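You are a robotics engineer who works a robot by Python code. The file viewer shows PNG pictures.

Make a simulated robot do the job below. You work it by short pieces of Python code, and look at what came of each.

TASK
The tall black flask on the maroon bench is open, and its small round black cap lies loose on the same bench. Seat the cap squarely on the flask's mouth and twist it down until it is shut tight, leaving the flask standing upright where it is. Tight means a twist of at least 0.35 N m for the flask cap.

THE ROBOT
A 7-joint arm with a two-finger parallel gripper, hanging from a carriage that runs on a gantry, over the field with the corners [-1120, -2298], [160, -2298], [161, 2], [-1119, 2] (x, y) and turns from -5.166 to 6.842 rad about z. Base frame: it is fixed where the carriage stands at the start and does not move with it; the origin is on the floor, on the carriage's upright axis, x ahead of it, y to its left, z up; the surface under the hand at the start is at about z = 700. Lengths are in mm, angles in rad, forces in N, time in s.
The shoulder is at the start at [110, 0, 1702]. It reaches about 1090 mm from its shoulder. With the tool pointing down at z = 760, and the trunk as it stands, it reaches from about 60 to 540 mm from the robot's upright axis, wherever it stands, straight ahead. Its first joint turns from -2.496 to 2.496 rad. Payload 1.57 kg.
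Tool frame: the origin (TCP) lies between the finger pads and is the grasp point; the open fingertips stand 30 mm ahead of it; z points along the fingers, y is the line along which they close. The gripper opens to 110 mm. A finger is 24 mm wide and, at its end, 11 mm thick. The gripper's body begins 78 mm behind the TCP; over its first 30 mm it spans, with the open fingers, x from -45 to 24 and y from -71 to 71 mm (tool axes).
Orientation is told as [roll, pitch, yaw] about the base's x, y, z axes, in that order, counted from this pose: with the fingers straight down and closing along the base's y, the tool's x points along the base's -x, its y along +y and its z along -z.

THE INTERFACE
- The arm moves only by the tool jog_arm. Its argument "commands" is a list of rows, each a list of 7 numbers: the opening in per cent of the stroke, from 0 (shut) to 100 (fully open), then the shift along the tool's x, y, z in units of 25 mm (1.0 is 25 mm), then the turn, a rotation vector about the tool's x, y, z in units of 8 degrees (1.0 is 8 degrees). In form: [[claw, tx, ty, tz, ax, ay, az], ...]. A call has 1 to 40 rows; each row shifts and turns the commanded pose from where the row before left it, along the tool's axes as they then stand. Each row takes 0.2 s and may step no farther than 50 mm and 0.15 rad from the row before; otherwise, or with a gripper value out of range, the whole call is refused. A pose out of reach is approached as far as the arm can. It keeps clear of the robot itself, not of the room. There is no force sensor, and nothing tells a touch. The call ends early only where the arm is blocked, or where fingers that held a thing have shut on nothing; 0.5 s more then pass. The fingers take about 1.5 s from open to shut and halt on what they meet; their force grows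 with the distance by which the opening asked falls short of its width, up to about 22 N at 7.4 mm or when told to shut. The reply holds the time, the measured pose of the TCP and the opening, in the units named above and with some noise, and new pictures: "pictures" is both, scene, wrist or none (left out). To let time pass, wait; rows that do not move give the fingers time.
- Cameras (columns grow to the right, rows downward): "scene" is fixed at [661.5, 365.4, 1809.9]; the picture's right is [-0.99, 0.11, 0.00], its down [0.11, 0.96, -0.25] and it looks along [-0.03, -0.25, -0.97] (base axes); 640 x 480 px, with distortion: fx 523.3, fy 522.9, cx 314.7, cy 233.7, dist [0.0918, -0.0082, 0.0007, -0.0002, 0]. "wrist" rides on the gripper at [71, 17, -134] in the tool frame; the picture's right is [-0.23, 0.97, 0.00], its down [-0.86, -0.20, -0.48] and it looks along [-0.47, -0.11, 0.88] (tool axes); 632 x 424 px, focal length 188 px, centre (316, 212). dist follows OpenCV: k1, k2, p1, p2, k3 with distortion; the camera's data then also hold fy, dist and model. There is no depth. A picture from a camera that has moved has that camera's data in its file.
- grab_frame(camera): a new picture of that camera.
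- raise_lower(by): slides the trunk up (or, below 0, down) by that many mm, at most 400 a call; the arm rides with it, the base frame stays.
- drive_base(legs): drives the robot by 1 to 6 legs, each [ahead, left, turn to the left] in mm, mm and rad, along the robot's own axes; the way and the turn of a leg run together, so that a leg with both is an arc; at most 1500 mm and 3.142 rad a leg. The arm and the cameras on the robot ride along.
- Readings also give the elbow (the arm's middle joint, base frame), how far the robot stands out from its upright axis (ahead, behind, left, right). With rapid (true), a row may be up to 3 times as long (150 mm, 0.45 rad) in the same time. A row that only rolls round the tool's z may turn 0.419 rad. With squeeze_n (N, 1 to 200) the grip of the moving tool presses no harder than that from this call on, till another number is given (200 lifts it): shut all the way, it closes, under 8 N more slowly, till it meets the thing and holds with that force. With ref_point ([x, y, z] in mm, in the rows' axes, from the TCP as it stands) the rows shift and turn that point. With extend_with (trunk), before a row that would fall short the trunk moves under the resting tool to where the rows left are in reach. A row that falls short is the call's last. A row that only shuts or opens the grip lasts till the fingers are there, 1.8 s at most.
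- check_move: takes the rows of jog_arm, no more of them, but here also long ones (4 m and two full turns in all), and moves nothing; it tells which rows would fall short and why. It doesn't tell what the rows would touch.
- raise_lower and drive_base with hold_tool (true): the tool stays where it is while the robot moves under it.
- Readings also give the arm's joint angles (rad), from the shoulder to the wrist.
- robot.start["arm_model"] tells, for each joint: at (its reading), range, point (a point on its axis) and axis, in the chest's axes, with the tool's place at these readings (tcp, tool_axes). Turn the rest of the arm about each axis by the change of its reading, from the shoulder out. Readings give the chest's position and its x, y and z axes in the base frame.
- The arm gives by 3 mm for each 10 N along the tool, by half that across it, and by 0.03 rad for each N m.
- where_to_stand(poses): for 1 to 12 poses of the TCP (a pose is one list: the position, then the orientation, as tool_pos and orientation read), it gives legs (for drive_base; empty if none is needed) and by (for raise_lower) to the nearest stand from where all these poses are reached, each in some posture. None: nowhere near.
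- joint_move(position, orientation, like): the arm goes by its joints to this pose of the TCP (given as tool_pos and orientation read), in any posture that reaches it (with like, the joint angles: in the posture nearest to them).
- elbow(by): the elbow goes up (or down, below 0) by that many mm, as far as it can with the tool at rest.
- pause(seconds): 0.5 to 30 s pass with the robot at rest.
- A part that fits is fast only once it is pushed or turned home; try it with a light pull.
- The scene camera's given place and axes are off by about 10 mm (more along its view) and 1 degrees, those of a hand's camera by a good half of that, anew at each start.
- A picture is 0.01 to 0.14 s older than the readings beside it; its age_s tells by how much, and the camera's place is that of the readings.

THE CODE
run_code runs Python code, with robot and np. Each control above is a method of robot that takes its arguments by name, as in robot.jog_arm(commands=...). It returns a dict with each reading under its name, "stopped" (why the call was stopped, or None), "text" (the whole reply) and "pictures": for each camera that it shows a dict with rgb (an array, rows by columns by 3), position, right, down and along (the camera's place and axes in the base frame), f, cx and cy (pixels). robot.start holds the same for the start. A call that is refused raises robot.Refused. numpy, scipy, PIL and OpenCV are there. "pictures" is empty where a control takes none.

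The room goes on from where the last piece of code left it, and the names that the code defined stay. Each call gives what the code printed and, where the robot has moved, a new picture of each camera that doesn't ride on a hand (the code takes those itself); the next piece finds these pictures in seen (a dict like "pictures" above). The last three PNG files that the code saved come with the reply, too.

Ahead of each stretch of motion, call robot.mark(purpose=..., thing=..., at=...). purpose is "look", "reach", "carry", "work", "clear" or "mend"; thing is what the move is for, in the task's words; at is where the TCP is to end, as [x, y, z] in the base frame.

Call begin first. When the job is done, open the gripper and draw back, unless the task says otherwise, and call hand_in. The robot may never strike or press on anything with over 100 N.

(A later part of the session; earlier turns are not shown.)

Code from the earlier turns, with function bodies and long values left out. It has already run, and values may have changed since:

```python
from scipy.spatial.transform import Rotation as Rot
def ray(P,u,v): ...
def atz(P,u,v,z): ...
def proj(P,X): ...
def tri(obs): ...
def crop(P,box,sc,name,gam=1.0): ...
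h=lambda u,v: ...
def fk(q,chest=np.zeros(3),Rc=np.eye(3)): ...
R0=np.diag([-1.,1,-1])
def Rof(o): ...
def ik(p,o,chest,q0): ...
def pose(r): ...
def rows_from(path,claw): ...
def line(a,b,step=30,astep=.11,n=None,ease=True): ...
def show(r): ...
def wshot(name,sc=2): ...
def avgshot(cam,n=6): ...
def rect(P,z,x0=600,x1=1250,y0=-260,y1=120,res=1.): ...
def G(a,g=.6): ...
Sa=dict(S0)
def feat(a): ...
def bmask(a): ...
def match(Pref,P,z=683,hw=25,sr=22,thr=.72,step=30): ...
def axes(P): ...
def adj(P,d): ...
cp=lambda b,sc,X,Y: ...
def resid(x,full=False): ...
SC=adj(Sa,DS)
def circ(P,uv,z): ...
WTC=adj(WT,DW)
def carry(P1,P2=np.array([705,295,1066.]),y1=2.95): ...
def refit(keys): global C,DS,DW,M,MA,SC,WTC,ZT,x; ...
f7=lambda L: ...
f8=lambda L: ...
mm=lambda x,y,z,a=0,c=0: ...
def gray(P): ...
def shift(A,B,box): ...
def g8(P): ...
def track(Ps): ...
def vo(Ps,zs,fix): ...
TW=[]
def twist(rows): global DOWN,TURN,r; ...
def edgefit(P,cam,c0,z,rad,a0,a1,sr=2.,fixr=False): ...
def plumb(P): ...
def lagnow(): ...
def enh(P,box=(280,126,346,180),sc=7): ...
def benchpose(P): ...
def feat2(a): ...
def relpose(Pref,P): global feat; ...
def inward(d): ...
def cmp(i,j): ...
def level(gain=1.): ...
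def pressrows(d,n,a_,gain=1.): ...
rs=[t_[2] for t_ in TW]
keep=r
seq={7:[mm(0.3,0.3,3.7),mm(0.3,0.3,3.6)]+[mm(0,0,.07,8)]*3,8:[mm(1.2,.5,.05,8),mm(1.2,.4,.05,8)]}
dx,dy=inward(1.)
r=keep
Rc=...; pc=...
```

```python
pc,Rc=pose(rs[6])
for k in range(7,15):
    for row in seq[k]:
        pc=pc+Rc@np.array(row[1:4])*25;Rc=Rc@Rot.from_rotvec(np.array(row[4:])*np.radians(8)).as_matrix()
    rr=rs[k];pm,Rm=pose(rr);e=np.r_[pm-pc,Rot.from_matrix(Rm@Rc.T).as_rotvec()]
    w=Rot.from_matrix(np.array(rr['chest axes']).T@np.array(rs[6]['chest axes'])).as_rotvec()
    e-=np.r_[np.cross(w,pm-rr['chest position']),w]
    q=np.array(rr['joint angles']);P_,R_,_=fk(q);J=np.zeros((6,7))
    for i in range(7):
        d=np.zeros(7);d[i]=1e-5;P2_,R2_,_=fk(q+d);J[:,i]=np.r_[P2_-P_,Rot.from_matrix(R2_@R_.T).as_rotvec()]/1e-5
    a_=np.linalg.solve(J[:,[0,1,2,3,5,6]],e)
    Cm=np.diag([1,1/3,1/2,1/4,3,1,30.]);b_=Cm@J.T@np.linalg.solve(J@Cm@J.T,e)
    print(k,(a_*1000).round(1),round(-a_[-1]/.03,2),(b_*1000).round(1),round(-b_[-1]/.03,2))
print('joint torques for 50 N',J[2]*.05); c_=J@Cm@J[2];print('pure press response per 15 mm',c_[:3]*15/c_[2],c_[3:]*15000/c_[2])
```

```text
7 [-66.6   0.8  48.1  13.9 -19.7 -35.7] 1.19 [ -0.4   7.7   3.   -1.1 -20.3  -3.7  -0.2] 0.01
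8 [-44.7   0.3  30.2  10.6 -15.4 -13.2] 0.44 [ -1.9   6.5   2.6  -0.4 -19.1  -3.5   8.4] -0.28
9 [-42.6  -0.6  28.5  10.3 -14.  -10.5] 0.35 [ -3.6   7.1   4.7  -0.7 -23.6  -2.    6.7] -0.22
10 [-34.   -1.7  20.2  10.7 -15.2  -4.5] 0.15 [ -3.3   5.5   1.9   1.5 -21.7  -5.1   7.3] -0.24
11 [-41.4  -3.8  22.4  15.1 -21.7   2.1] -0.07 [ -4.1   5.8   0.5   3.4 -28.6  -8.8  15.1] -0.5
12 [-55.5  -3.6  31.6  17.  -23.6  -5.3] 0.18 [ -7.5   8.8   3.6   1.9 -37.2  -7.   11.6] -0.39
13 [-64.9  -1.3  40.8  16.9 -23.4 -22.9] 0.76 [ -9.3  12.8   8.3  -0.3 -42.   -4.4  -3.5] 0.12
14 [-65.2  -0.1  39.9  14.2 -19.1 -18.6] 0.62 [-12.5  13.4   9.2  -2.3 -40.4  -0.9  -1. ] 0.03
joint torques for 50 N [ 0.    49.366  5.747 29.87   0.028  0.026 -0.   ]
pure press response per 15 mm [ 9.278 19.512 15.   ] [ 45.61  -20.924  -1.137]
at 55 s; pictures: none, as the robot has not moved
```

```python
robot.mark(purpose='work',thing='flask cap',at=[691,394,983])
v=pose(r)[1].T@np.array([-.6,-.9,0])/3
twist([mm(float(v[0]),float(v[1]),1.3,1.5)]*3+[mm(0,0,0,a_) for a_ in(2.5,2.5,1.7,1,.5,.3)])
A,B=TW[-2][3],TW[-1][3];a_=relpose(A,B);print('rel',a_[:2],'dyaw mrad',a_[2][2]-a_[3][2],'cmd',-np.radians(TW[-1][0]-TW[-2][0])*1000,'tilt',a_[2][:2])
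print(shift(A,B,(285,168,340,190)),edgefit(B,WTC,[0,0],8.5,28.6,0,6.2))
```

```text
[0. 0. 0.] 5.4866382599747725
time_s: 56.2
tool_pos: [690.5, 394.5, 984.0]
orientation: [0.0, 0.006, -1.114]
finger_gap: 56.8
joint angles: [-1.513, 0.471, 0.504, -0.103, 0.155, -0.36, 1.552]
elbow: [531.8, 320.3, 1386.0]
joints allow a turn about the tool's z of: [1.396, -4.887]
trunk travel left (down, up): [-499.0, 96.0]
robot x, y, heading: [159.0, 3.5, 0.003]
stands out: [599.0, 140.0, 485.0, 100.0]
chest position: [155.7, 1.1, 1559.5]
chest axes: [[1.0, 0.0014, 0.0001], [-0.0014, 1.0, 0.0003], [-0.0001, -0.0003, 1.0]]
stopped in row 4: the arm was blocked; the commanded pose is now the measured one
TURN 290.0 DOWN 19.820000000000004 lag 0.2013 tcp by cam [690.324 394.05  983.027]
rel (499, array([-2.274, -0.969, -0.689])) dyaw mrad -44.256805177021306 cmd -226.89280275926285 tilt [0.172 4.485]
(array([-0.268,  0.337]), 0.968) (array([-1.838, -0.198, 29.145]), 0.18)
at 56 s; pictures: scene, a.png
```

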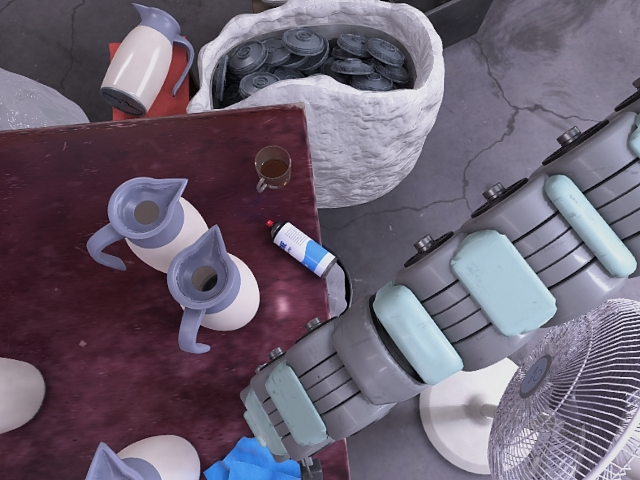

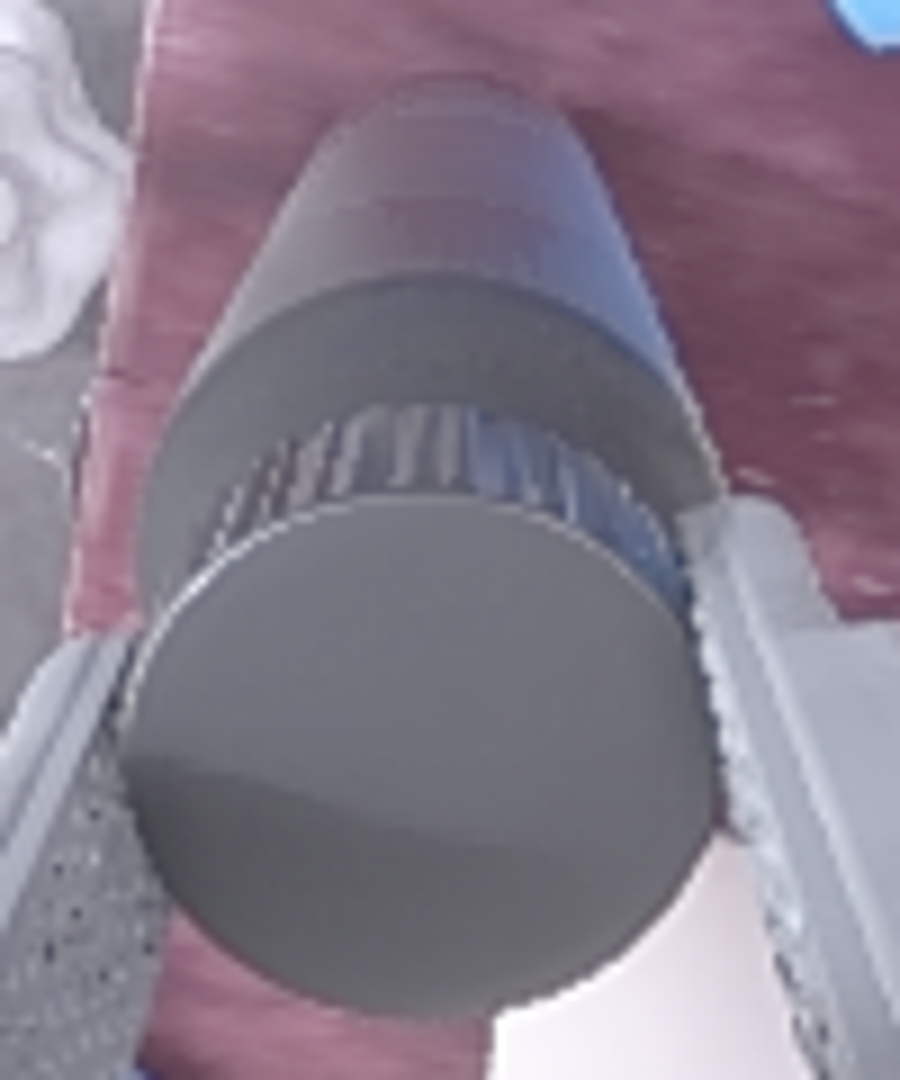

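```python
robot.mark(purpose='work',thing='flask cap',at=[691,394,983])
YAW0=r['orientation'][2];TURN=0;DOWN=0;i0=len(TW)-1
def rel(i,j):
    a_=relpose(TW[i][3],TW[j][3]);print('rel',a_[:2],'dyaw mrad',round(a_[2][2]-a_[3][2],2),'tilt',a_[2][:2],a_[3][:2])
v=pose(r)[1].T@np.array([-3.2,-3.2,0])/15
twist([mm(float(v[0]*d),float(v[1]*d),d) for d in(5,4,3,2,1)]);rel(i0,-1)
if 'blocked' not in r['text']:
    twist([mm(0,0,0,a_) for a_ in(.8,.8,.7,.4,.3)]);rel(-2,-1);print('cmd',-np.radians(3)*1000)
```

```text
[0. 0. 0.] 5.574004893615577
time_s: 57.6
tool_pos: [687.6, 393.6, 982.3]
orientation: [0.002, 0.005, -1.113]
finger_gap: 56.7
joint angles: [-1.52, 0.476, 0.508, -0.11, 0.145, -0.354, 1.552]
elbow: [528.8, 317.2, 1385.2]
joints allow a turn about the tool's z of: [1.396, -4.887]
trunk travel left (down, up): [-499.0, 96.0]
robot x, y, heading: [159.1, 3.5, 0.003]
stands out: [596.0, 140.0, 485.0, 100.0]
chest position: [155.9, 1.2, 1559.4]
chest axes: [[1.0, 0.0013, 0.0003], [-0.0013, 1.0, 0.0004], [-0.0003, -0.0004, 1.0]]
stopped in row 5: the arm was blocked; the commanded pose is now the measured one
TURN 0.0 DOWN 15.0 lag 0.001 tcp by cam [689.697 393.33  981.156]
rel (614, array([-1.174, -0.187, -0.44 ])) dyaw mrad -1.32 tilt [1.223 6.241] [0.099 6.54 ]
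at 58 s; pictures: scene, a.png
```

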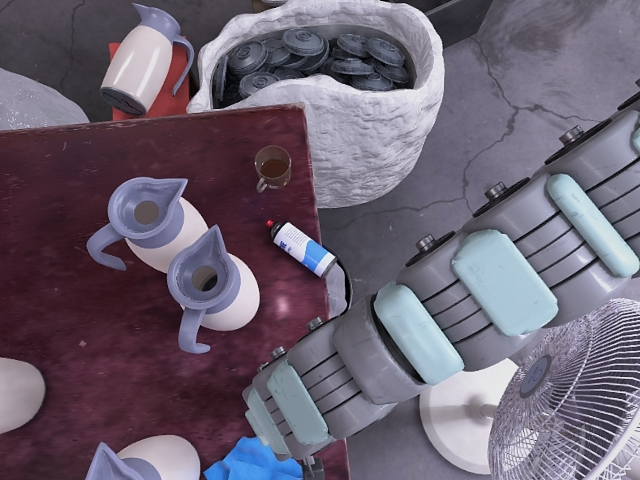

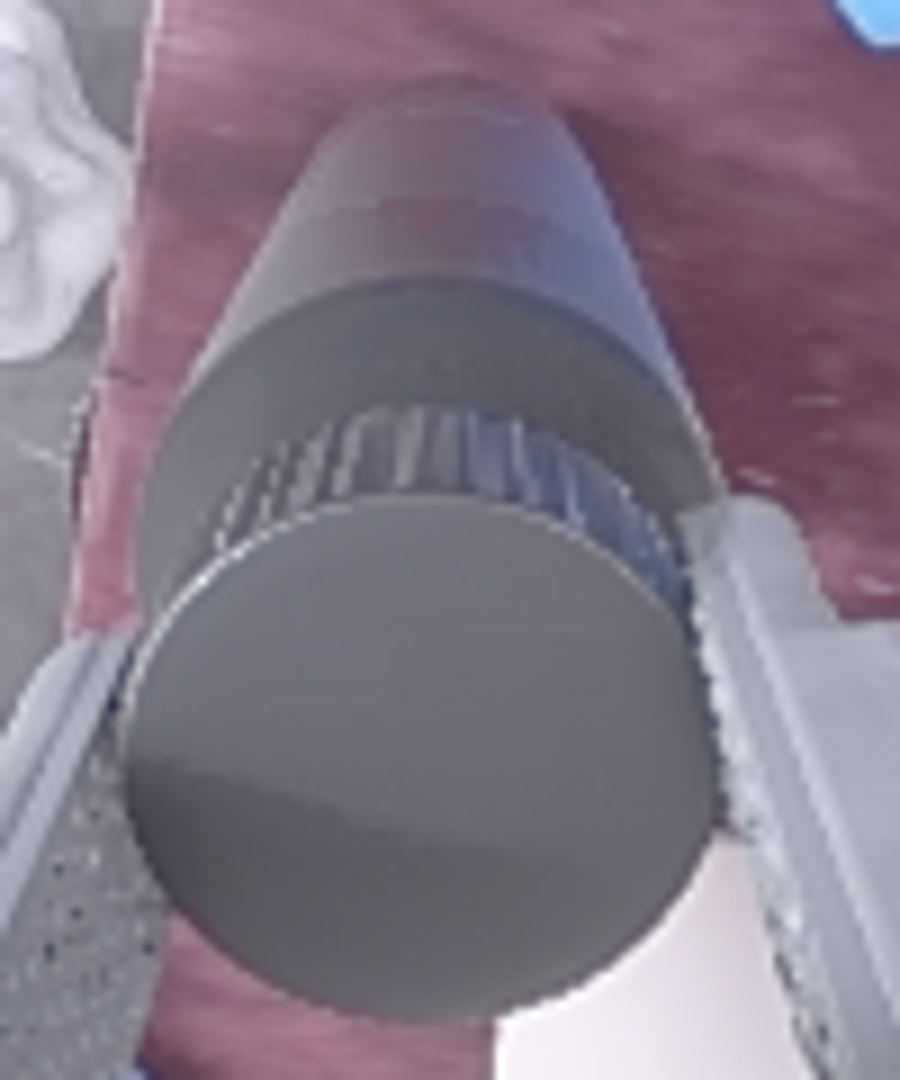

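```python
robot.mark(purpose='work',thing='flask cap',at=[689,393.5,987])
v=pose(r)[1].T@np.array([1.2,0,0])/2
twist([mm(float(v[0]),float(v[1]),-3)]*2);rel(-2,-1)
A,B=TW[-2][3],TW[-1][3]
for P in(A,B):print('shoulder in hand',edgefit(P,WTC,[0,0],56,35.6,.28-1.3,.28+1.3),edgefit(P,WTC,[0,0],56,35.6,.28-1.,.28+1.,fixr=True),'cap',edgefit(P,WTC,[-1,0],7,28.6,0,6.2))
print('shoulder shift',shift(A,B,(296,146,330,164)),'cap shift',shift(A,B,(288,170,338,190)))
print('px if the flask had stayed, per 4 mm',proj(WTC,[34.2,9.8,60])-proj(WTC,[34.2,9.8,56]))
```

```text
[0.064 0.03  0.03 ] 7.293711447118712
time_s: 58.4
tool_pos: [687.5, 393.5, 985.1]
orientation: [0.0, 0.003, -1.114]
finger_gap: 56.7
joint angles: [-1.522, 0.476, 0.51, -0.106, 0.14, -0.358, 1.555]
elbow: [529.7, 316.7, 1388.5]
joints allow a turn about the tool's z of: [1.396, -4.887]
trunk travel left (down, up): [-499.0, 96.0]
robot x, y, heading: [159.0, 3.4, 0.003]
stands out: [598.0, 140.0, 485.0, 100.0]
chest position: [155.5, 0.9, 1559.9]
chest axes: [[1.0, 0.0014, -0.0002], [-0.0014, 1.0, -0.0001], [0.0002, 0.0001, 1.0]]
TURN 0.0 DOWN 9.0 lag 0.0 tcp by cam [689.216 391.829 984.886]
rel (610, array([ 0.301, -0.566,  2.724])) dyaw mrad -0.03 tilt [ 1.06  -3.089] [2.806 2.772]
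shoulder in hand (array([-0.225,  0.422, 36.425]), 0.18) (array([ 0.701,  0.518, 35.6  ]), 0.12) cap (array([-1.174, -0.147, 28.963]), 0.19)
shoulder in hand (array([-0.132,  0.429, 36.342]), 0.17) (array([ 0.698,  0.508, 35.6  ]), 0.15) cap (array([-1.188, -0.15 , 28.941]), 0.17)
shoulder shift (array([ 0.236, -0.011]), 0.997) cap shift (array([0.08 , 0.051]), 0.981)
px if the flask had stayed, per 4 mm [[ 0.063 -0.838]]
at 58 s; pictures: scene, a.png
```

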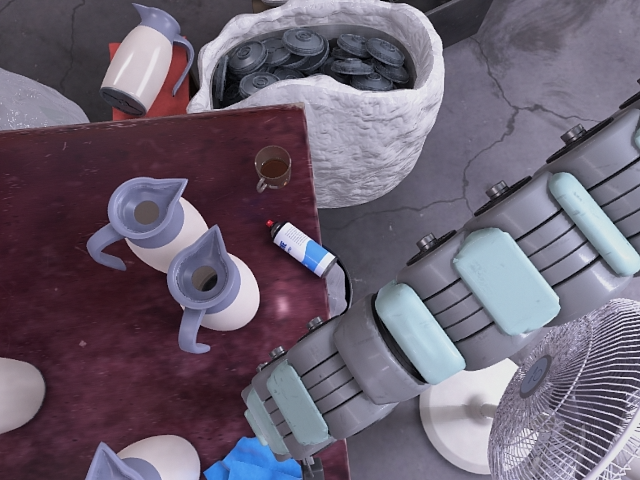

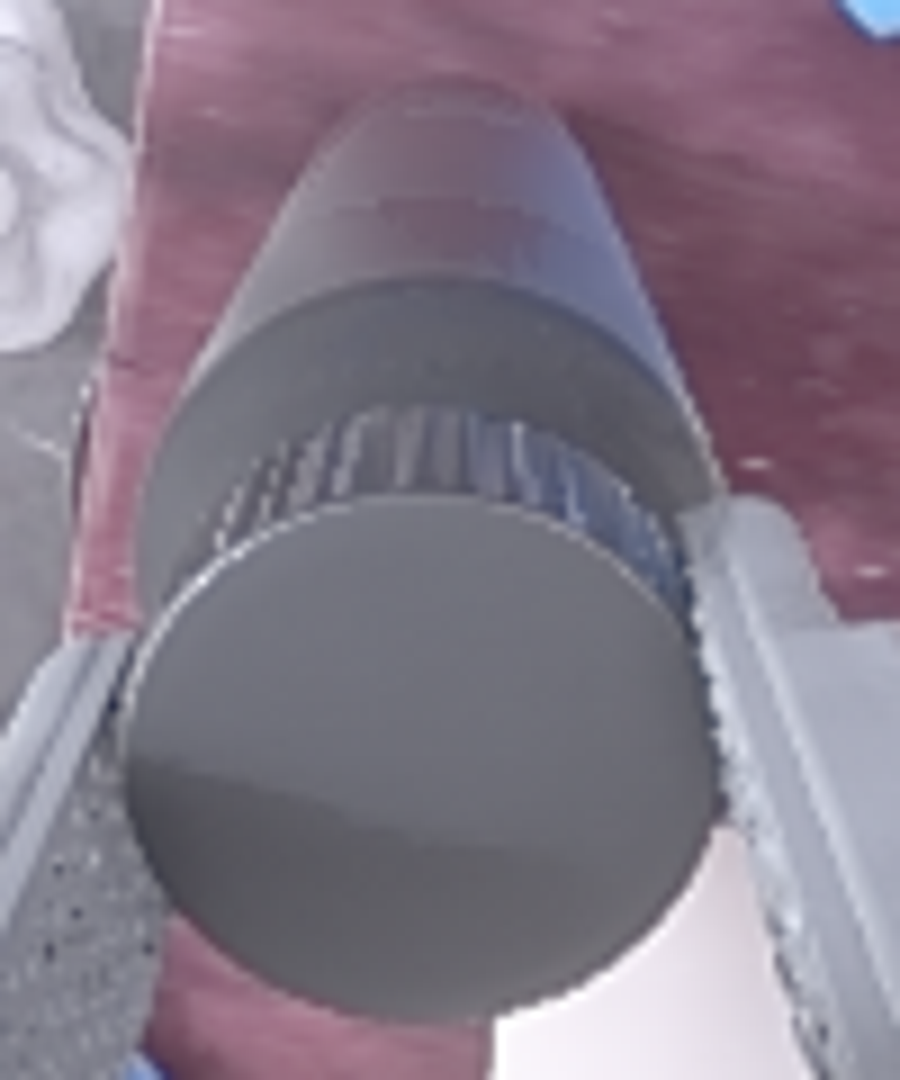

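```python
robot.mark(purpose='clear',thing='flask cap',at=[670,270,1120])
p,R=pose(r)
rows=[mm(0,0,3),mm(0,0,2),mm(0,0,0),mm(0,0,0,0,85)]
p0=p+[0,0,-4];pa=p0+[0,0,55]
path=[(p0,R),(p0+[0,0,10],R),(p0+[0,0,30],R),(pa,R)]
P1=np.array([p[0],p[1],1115.]);P2=np.array([670,270,1120.])
path+=[((1-k)**2*pa+2*k*(1-k)*P1+k*k*P2,R) for k in(.2,.42,.62,.8,.93,1)]
rows+=rows_from(path,85);c=robot.check_move(commands=rows);print(c['text'])
if 'every row' in c['text']:
    r=robot.jog_arm(commands=rows);print(r['text'])
    WF=avgshot('wrist');crop(WF,(0,0,632,424),2,'a.png',0.7)
    SF=avgshot('scene');crop(SF,(256,360,336,440),10,'b.png',0.55)
    print('shoulder before/after',edgefit(Sa,SC,[691,391],926,37,0,6.2,sr=3),edgefit(SF,SC,[690,392],926,37,0,6.2,sr=3),'cap',edgefit(SF,SC,[690,392],976,28.8,0,6.2))
```

```text
would fall short: row 11, 12 (row 11: joint 3, 6 at its end (1 is at the shoulder); short by 12.0 mm and 0.0 rad; the last pose is in reach with the trunk moved by 50.0 mm; with extend_with the robot looks for a place from which the rows are in reach)
at 58 s; pictures: scene
```

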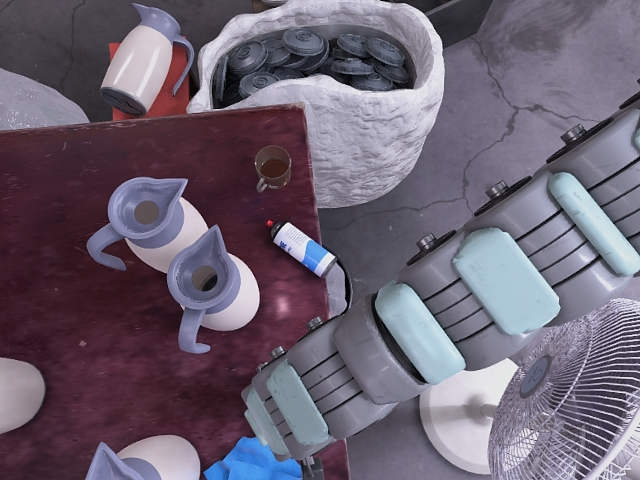

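```python
P2=np.array([760,270,1115.]);P1=np.array([p[0],p[1],1110.])
robot.mark(purpose='clear',thing='flask cap',at=[760,270,1115])
path=path[:4]+[((1-k)**2*pa+2*k*(1-k)*P1+k*k*P2,R) for k in(.2,.42,.62,.8,.93,1)]
rows=rows[:4]+rows_from(path,85);c=robot.check_move(commands=rows);print(c['text'])
if 'every row' in c['text']:
    r=robot.jog_arm(commands=rows);print(r['text'])
    WF=avgshot('wrist');crop(WF,(0,0,632,424),2,'a.png',0.7)
    SF=avgshot('scene');crop(SF,(256,360,336,440),10,'b.png',0.55)
    print('shoulder before/after',edgefit(Sa,SC,[691,391],926,37,0,6.2,sr=3),edgefit(SF,SC,[690,392],926,37,0,6.2,sr=3),'cap',edgefit(SF,SC,[690,392],976,28.8,0,6.2))
```

```text
every row is in reach
time_s: 63.5
tool_pos: [759.2, 269.0, 1115.8]
orientation: [-0.002, 0.005, -1.114]
finger_gap: 93.6
joint angles: [-1.161, 0.237, 0.602, 0.279, 0.932, -0.686, 1.796]
elbow: [593.0, 131.4, 1357.4]
joints allow a turn about the tool's z of: [1.222, -4.712]
trunk travel left (down, up): [-499.0, 96.0]
robot x, y, heading: [159.0, 3.5, 0.003]
stands out: [673.0, 140.0, 360.0, 100.0]
chest position: [155.3, -0.4, 1562.2]
chest axes: [[1.0, 0.0015, -0.0001], [-0.0015, 1.0, 0.0], [0.0001, 0.0, 1.0]]
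[0. 0. 0.] 4.979676054215026
[0. 0. 0.] 0.6636550817516678
shoulder before/after (array([690.604, 390.375,  36.831]), 0.69) (array([688.423, 390.26 ,  36.03 ]), 0.59) cap (array([688.91 , 390.172,  29.388]), 0.46)
at 64 s; pictures: scene, a.png, b.png
```

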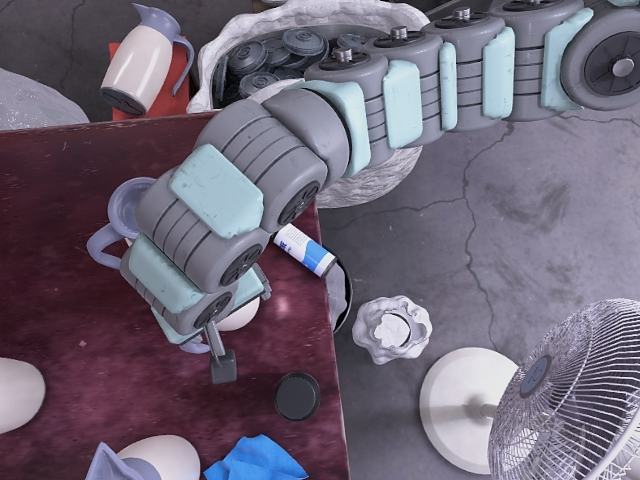

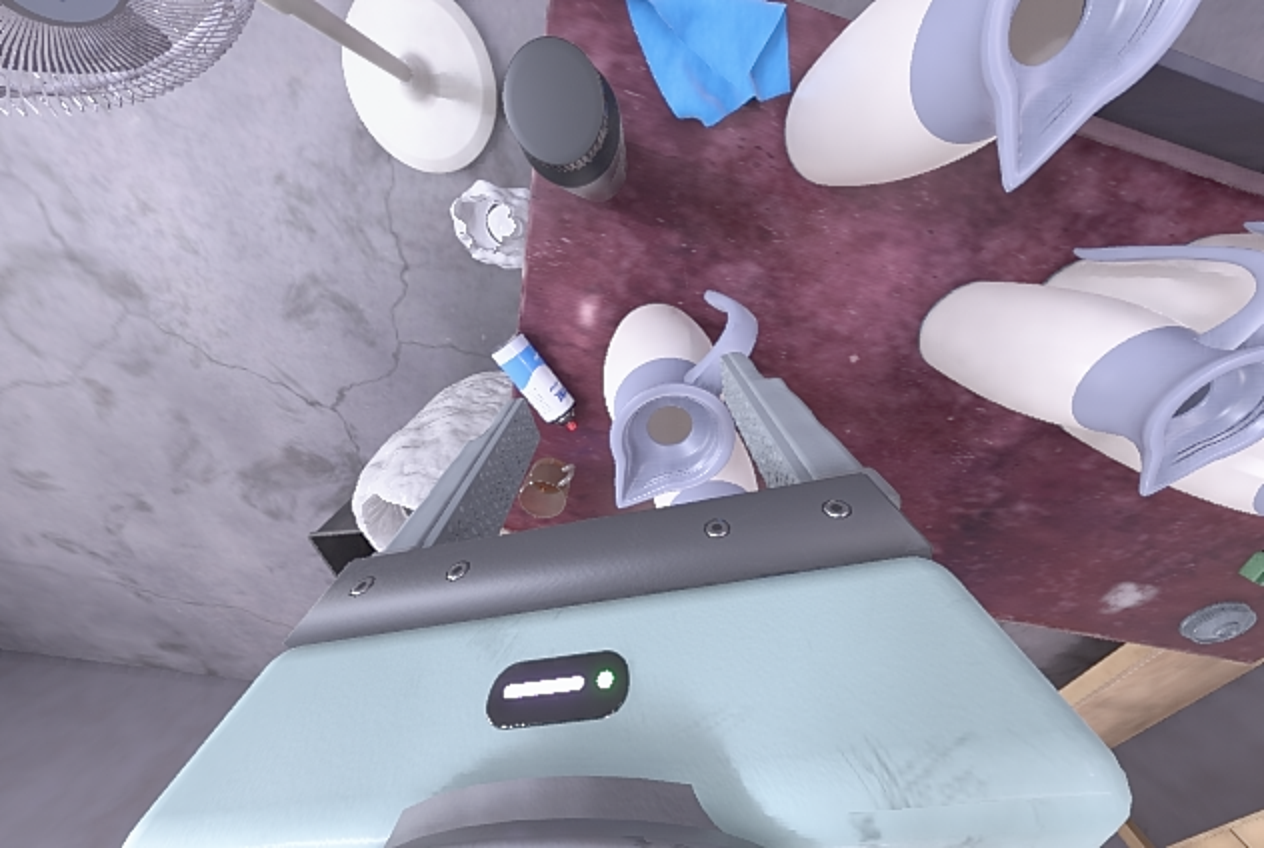

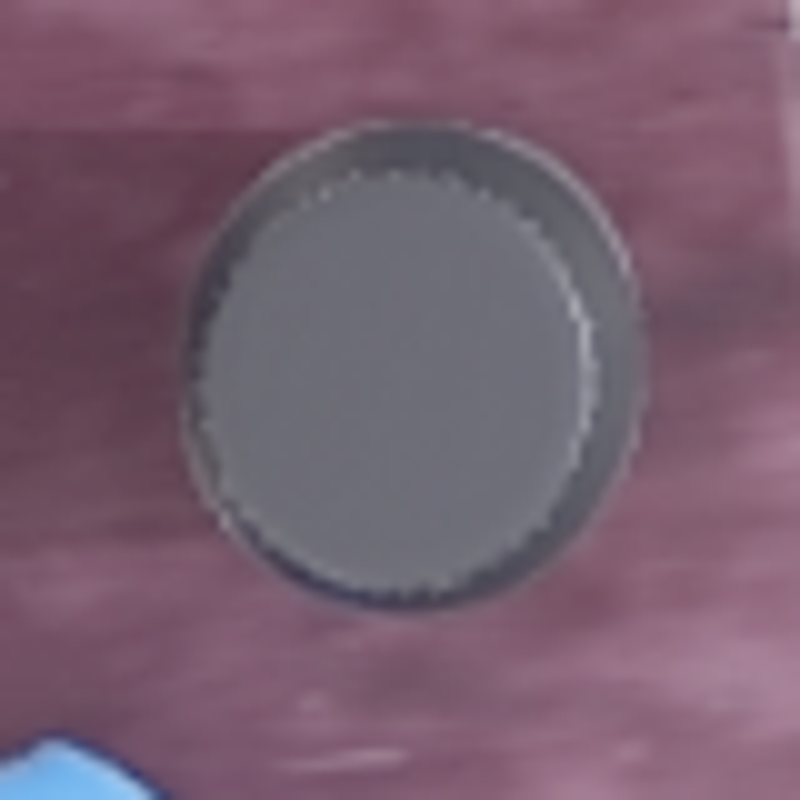

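Request:
hand_in()

```text
Handed in.
```

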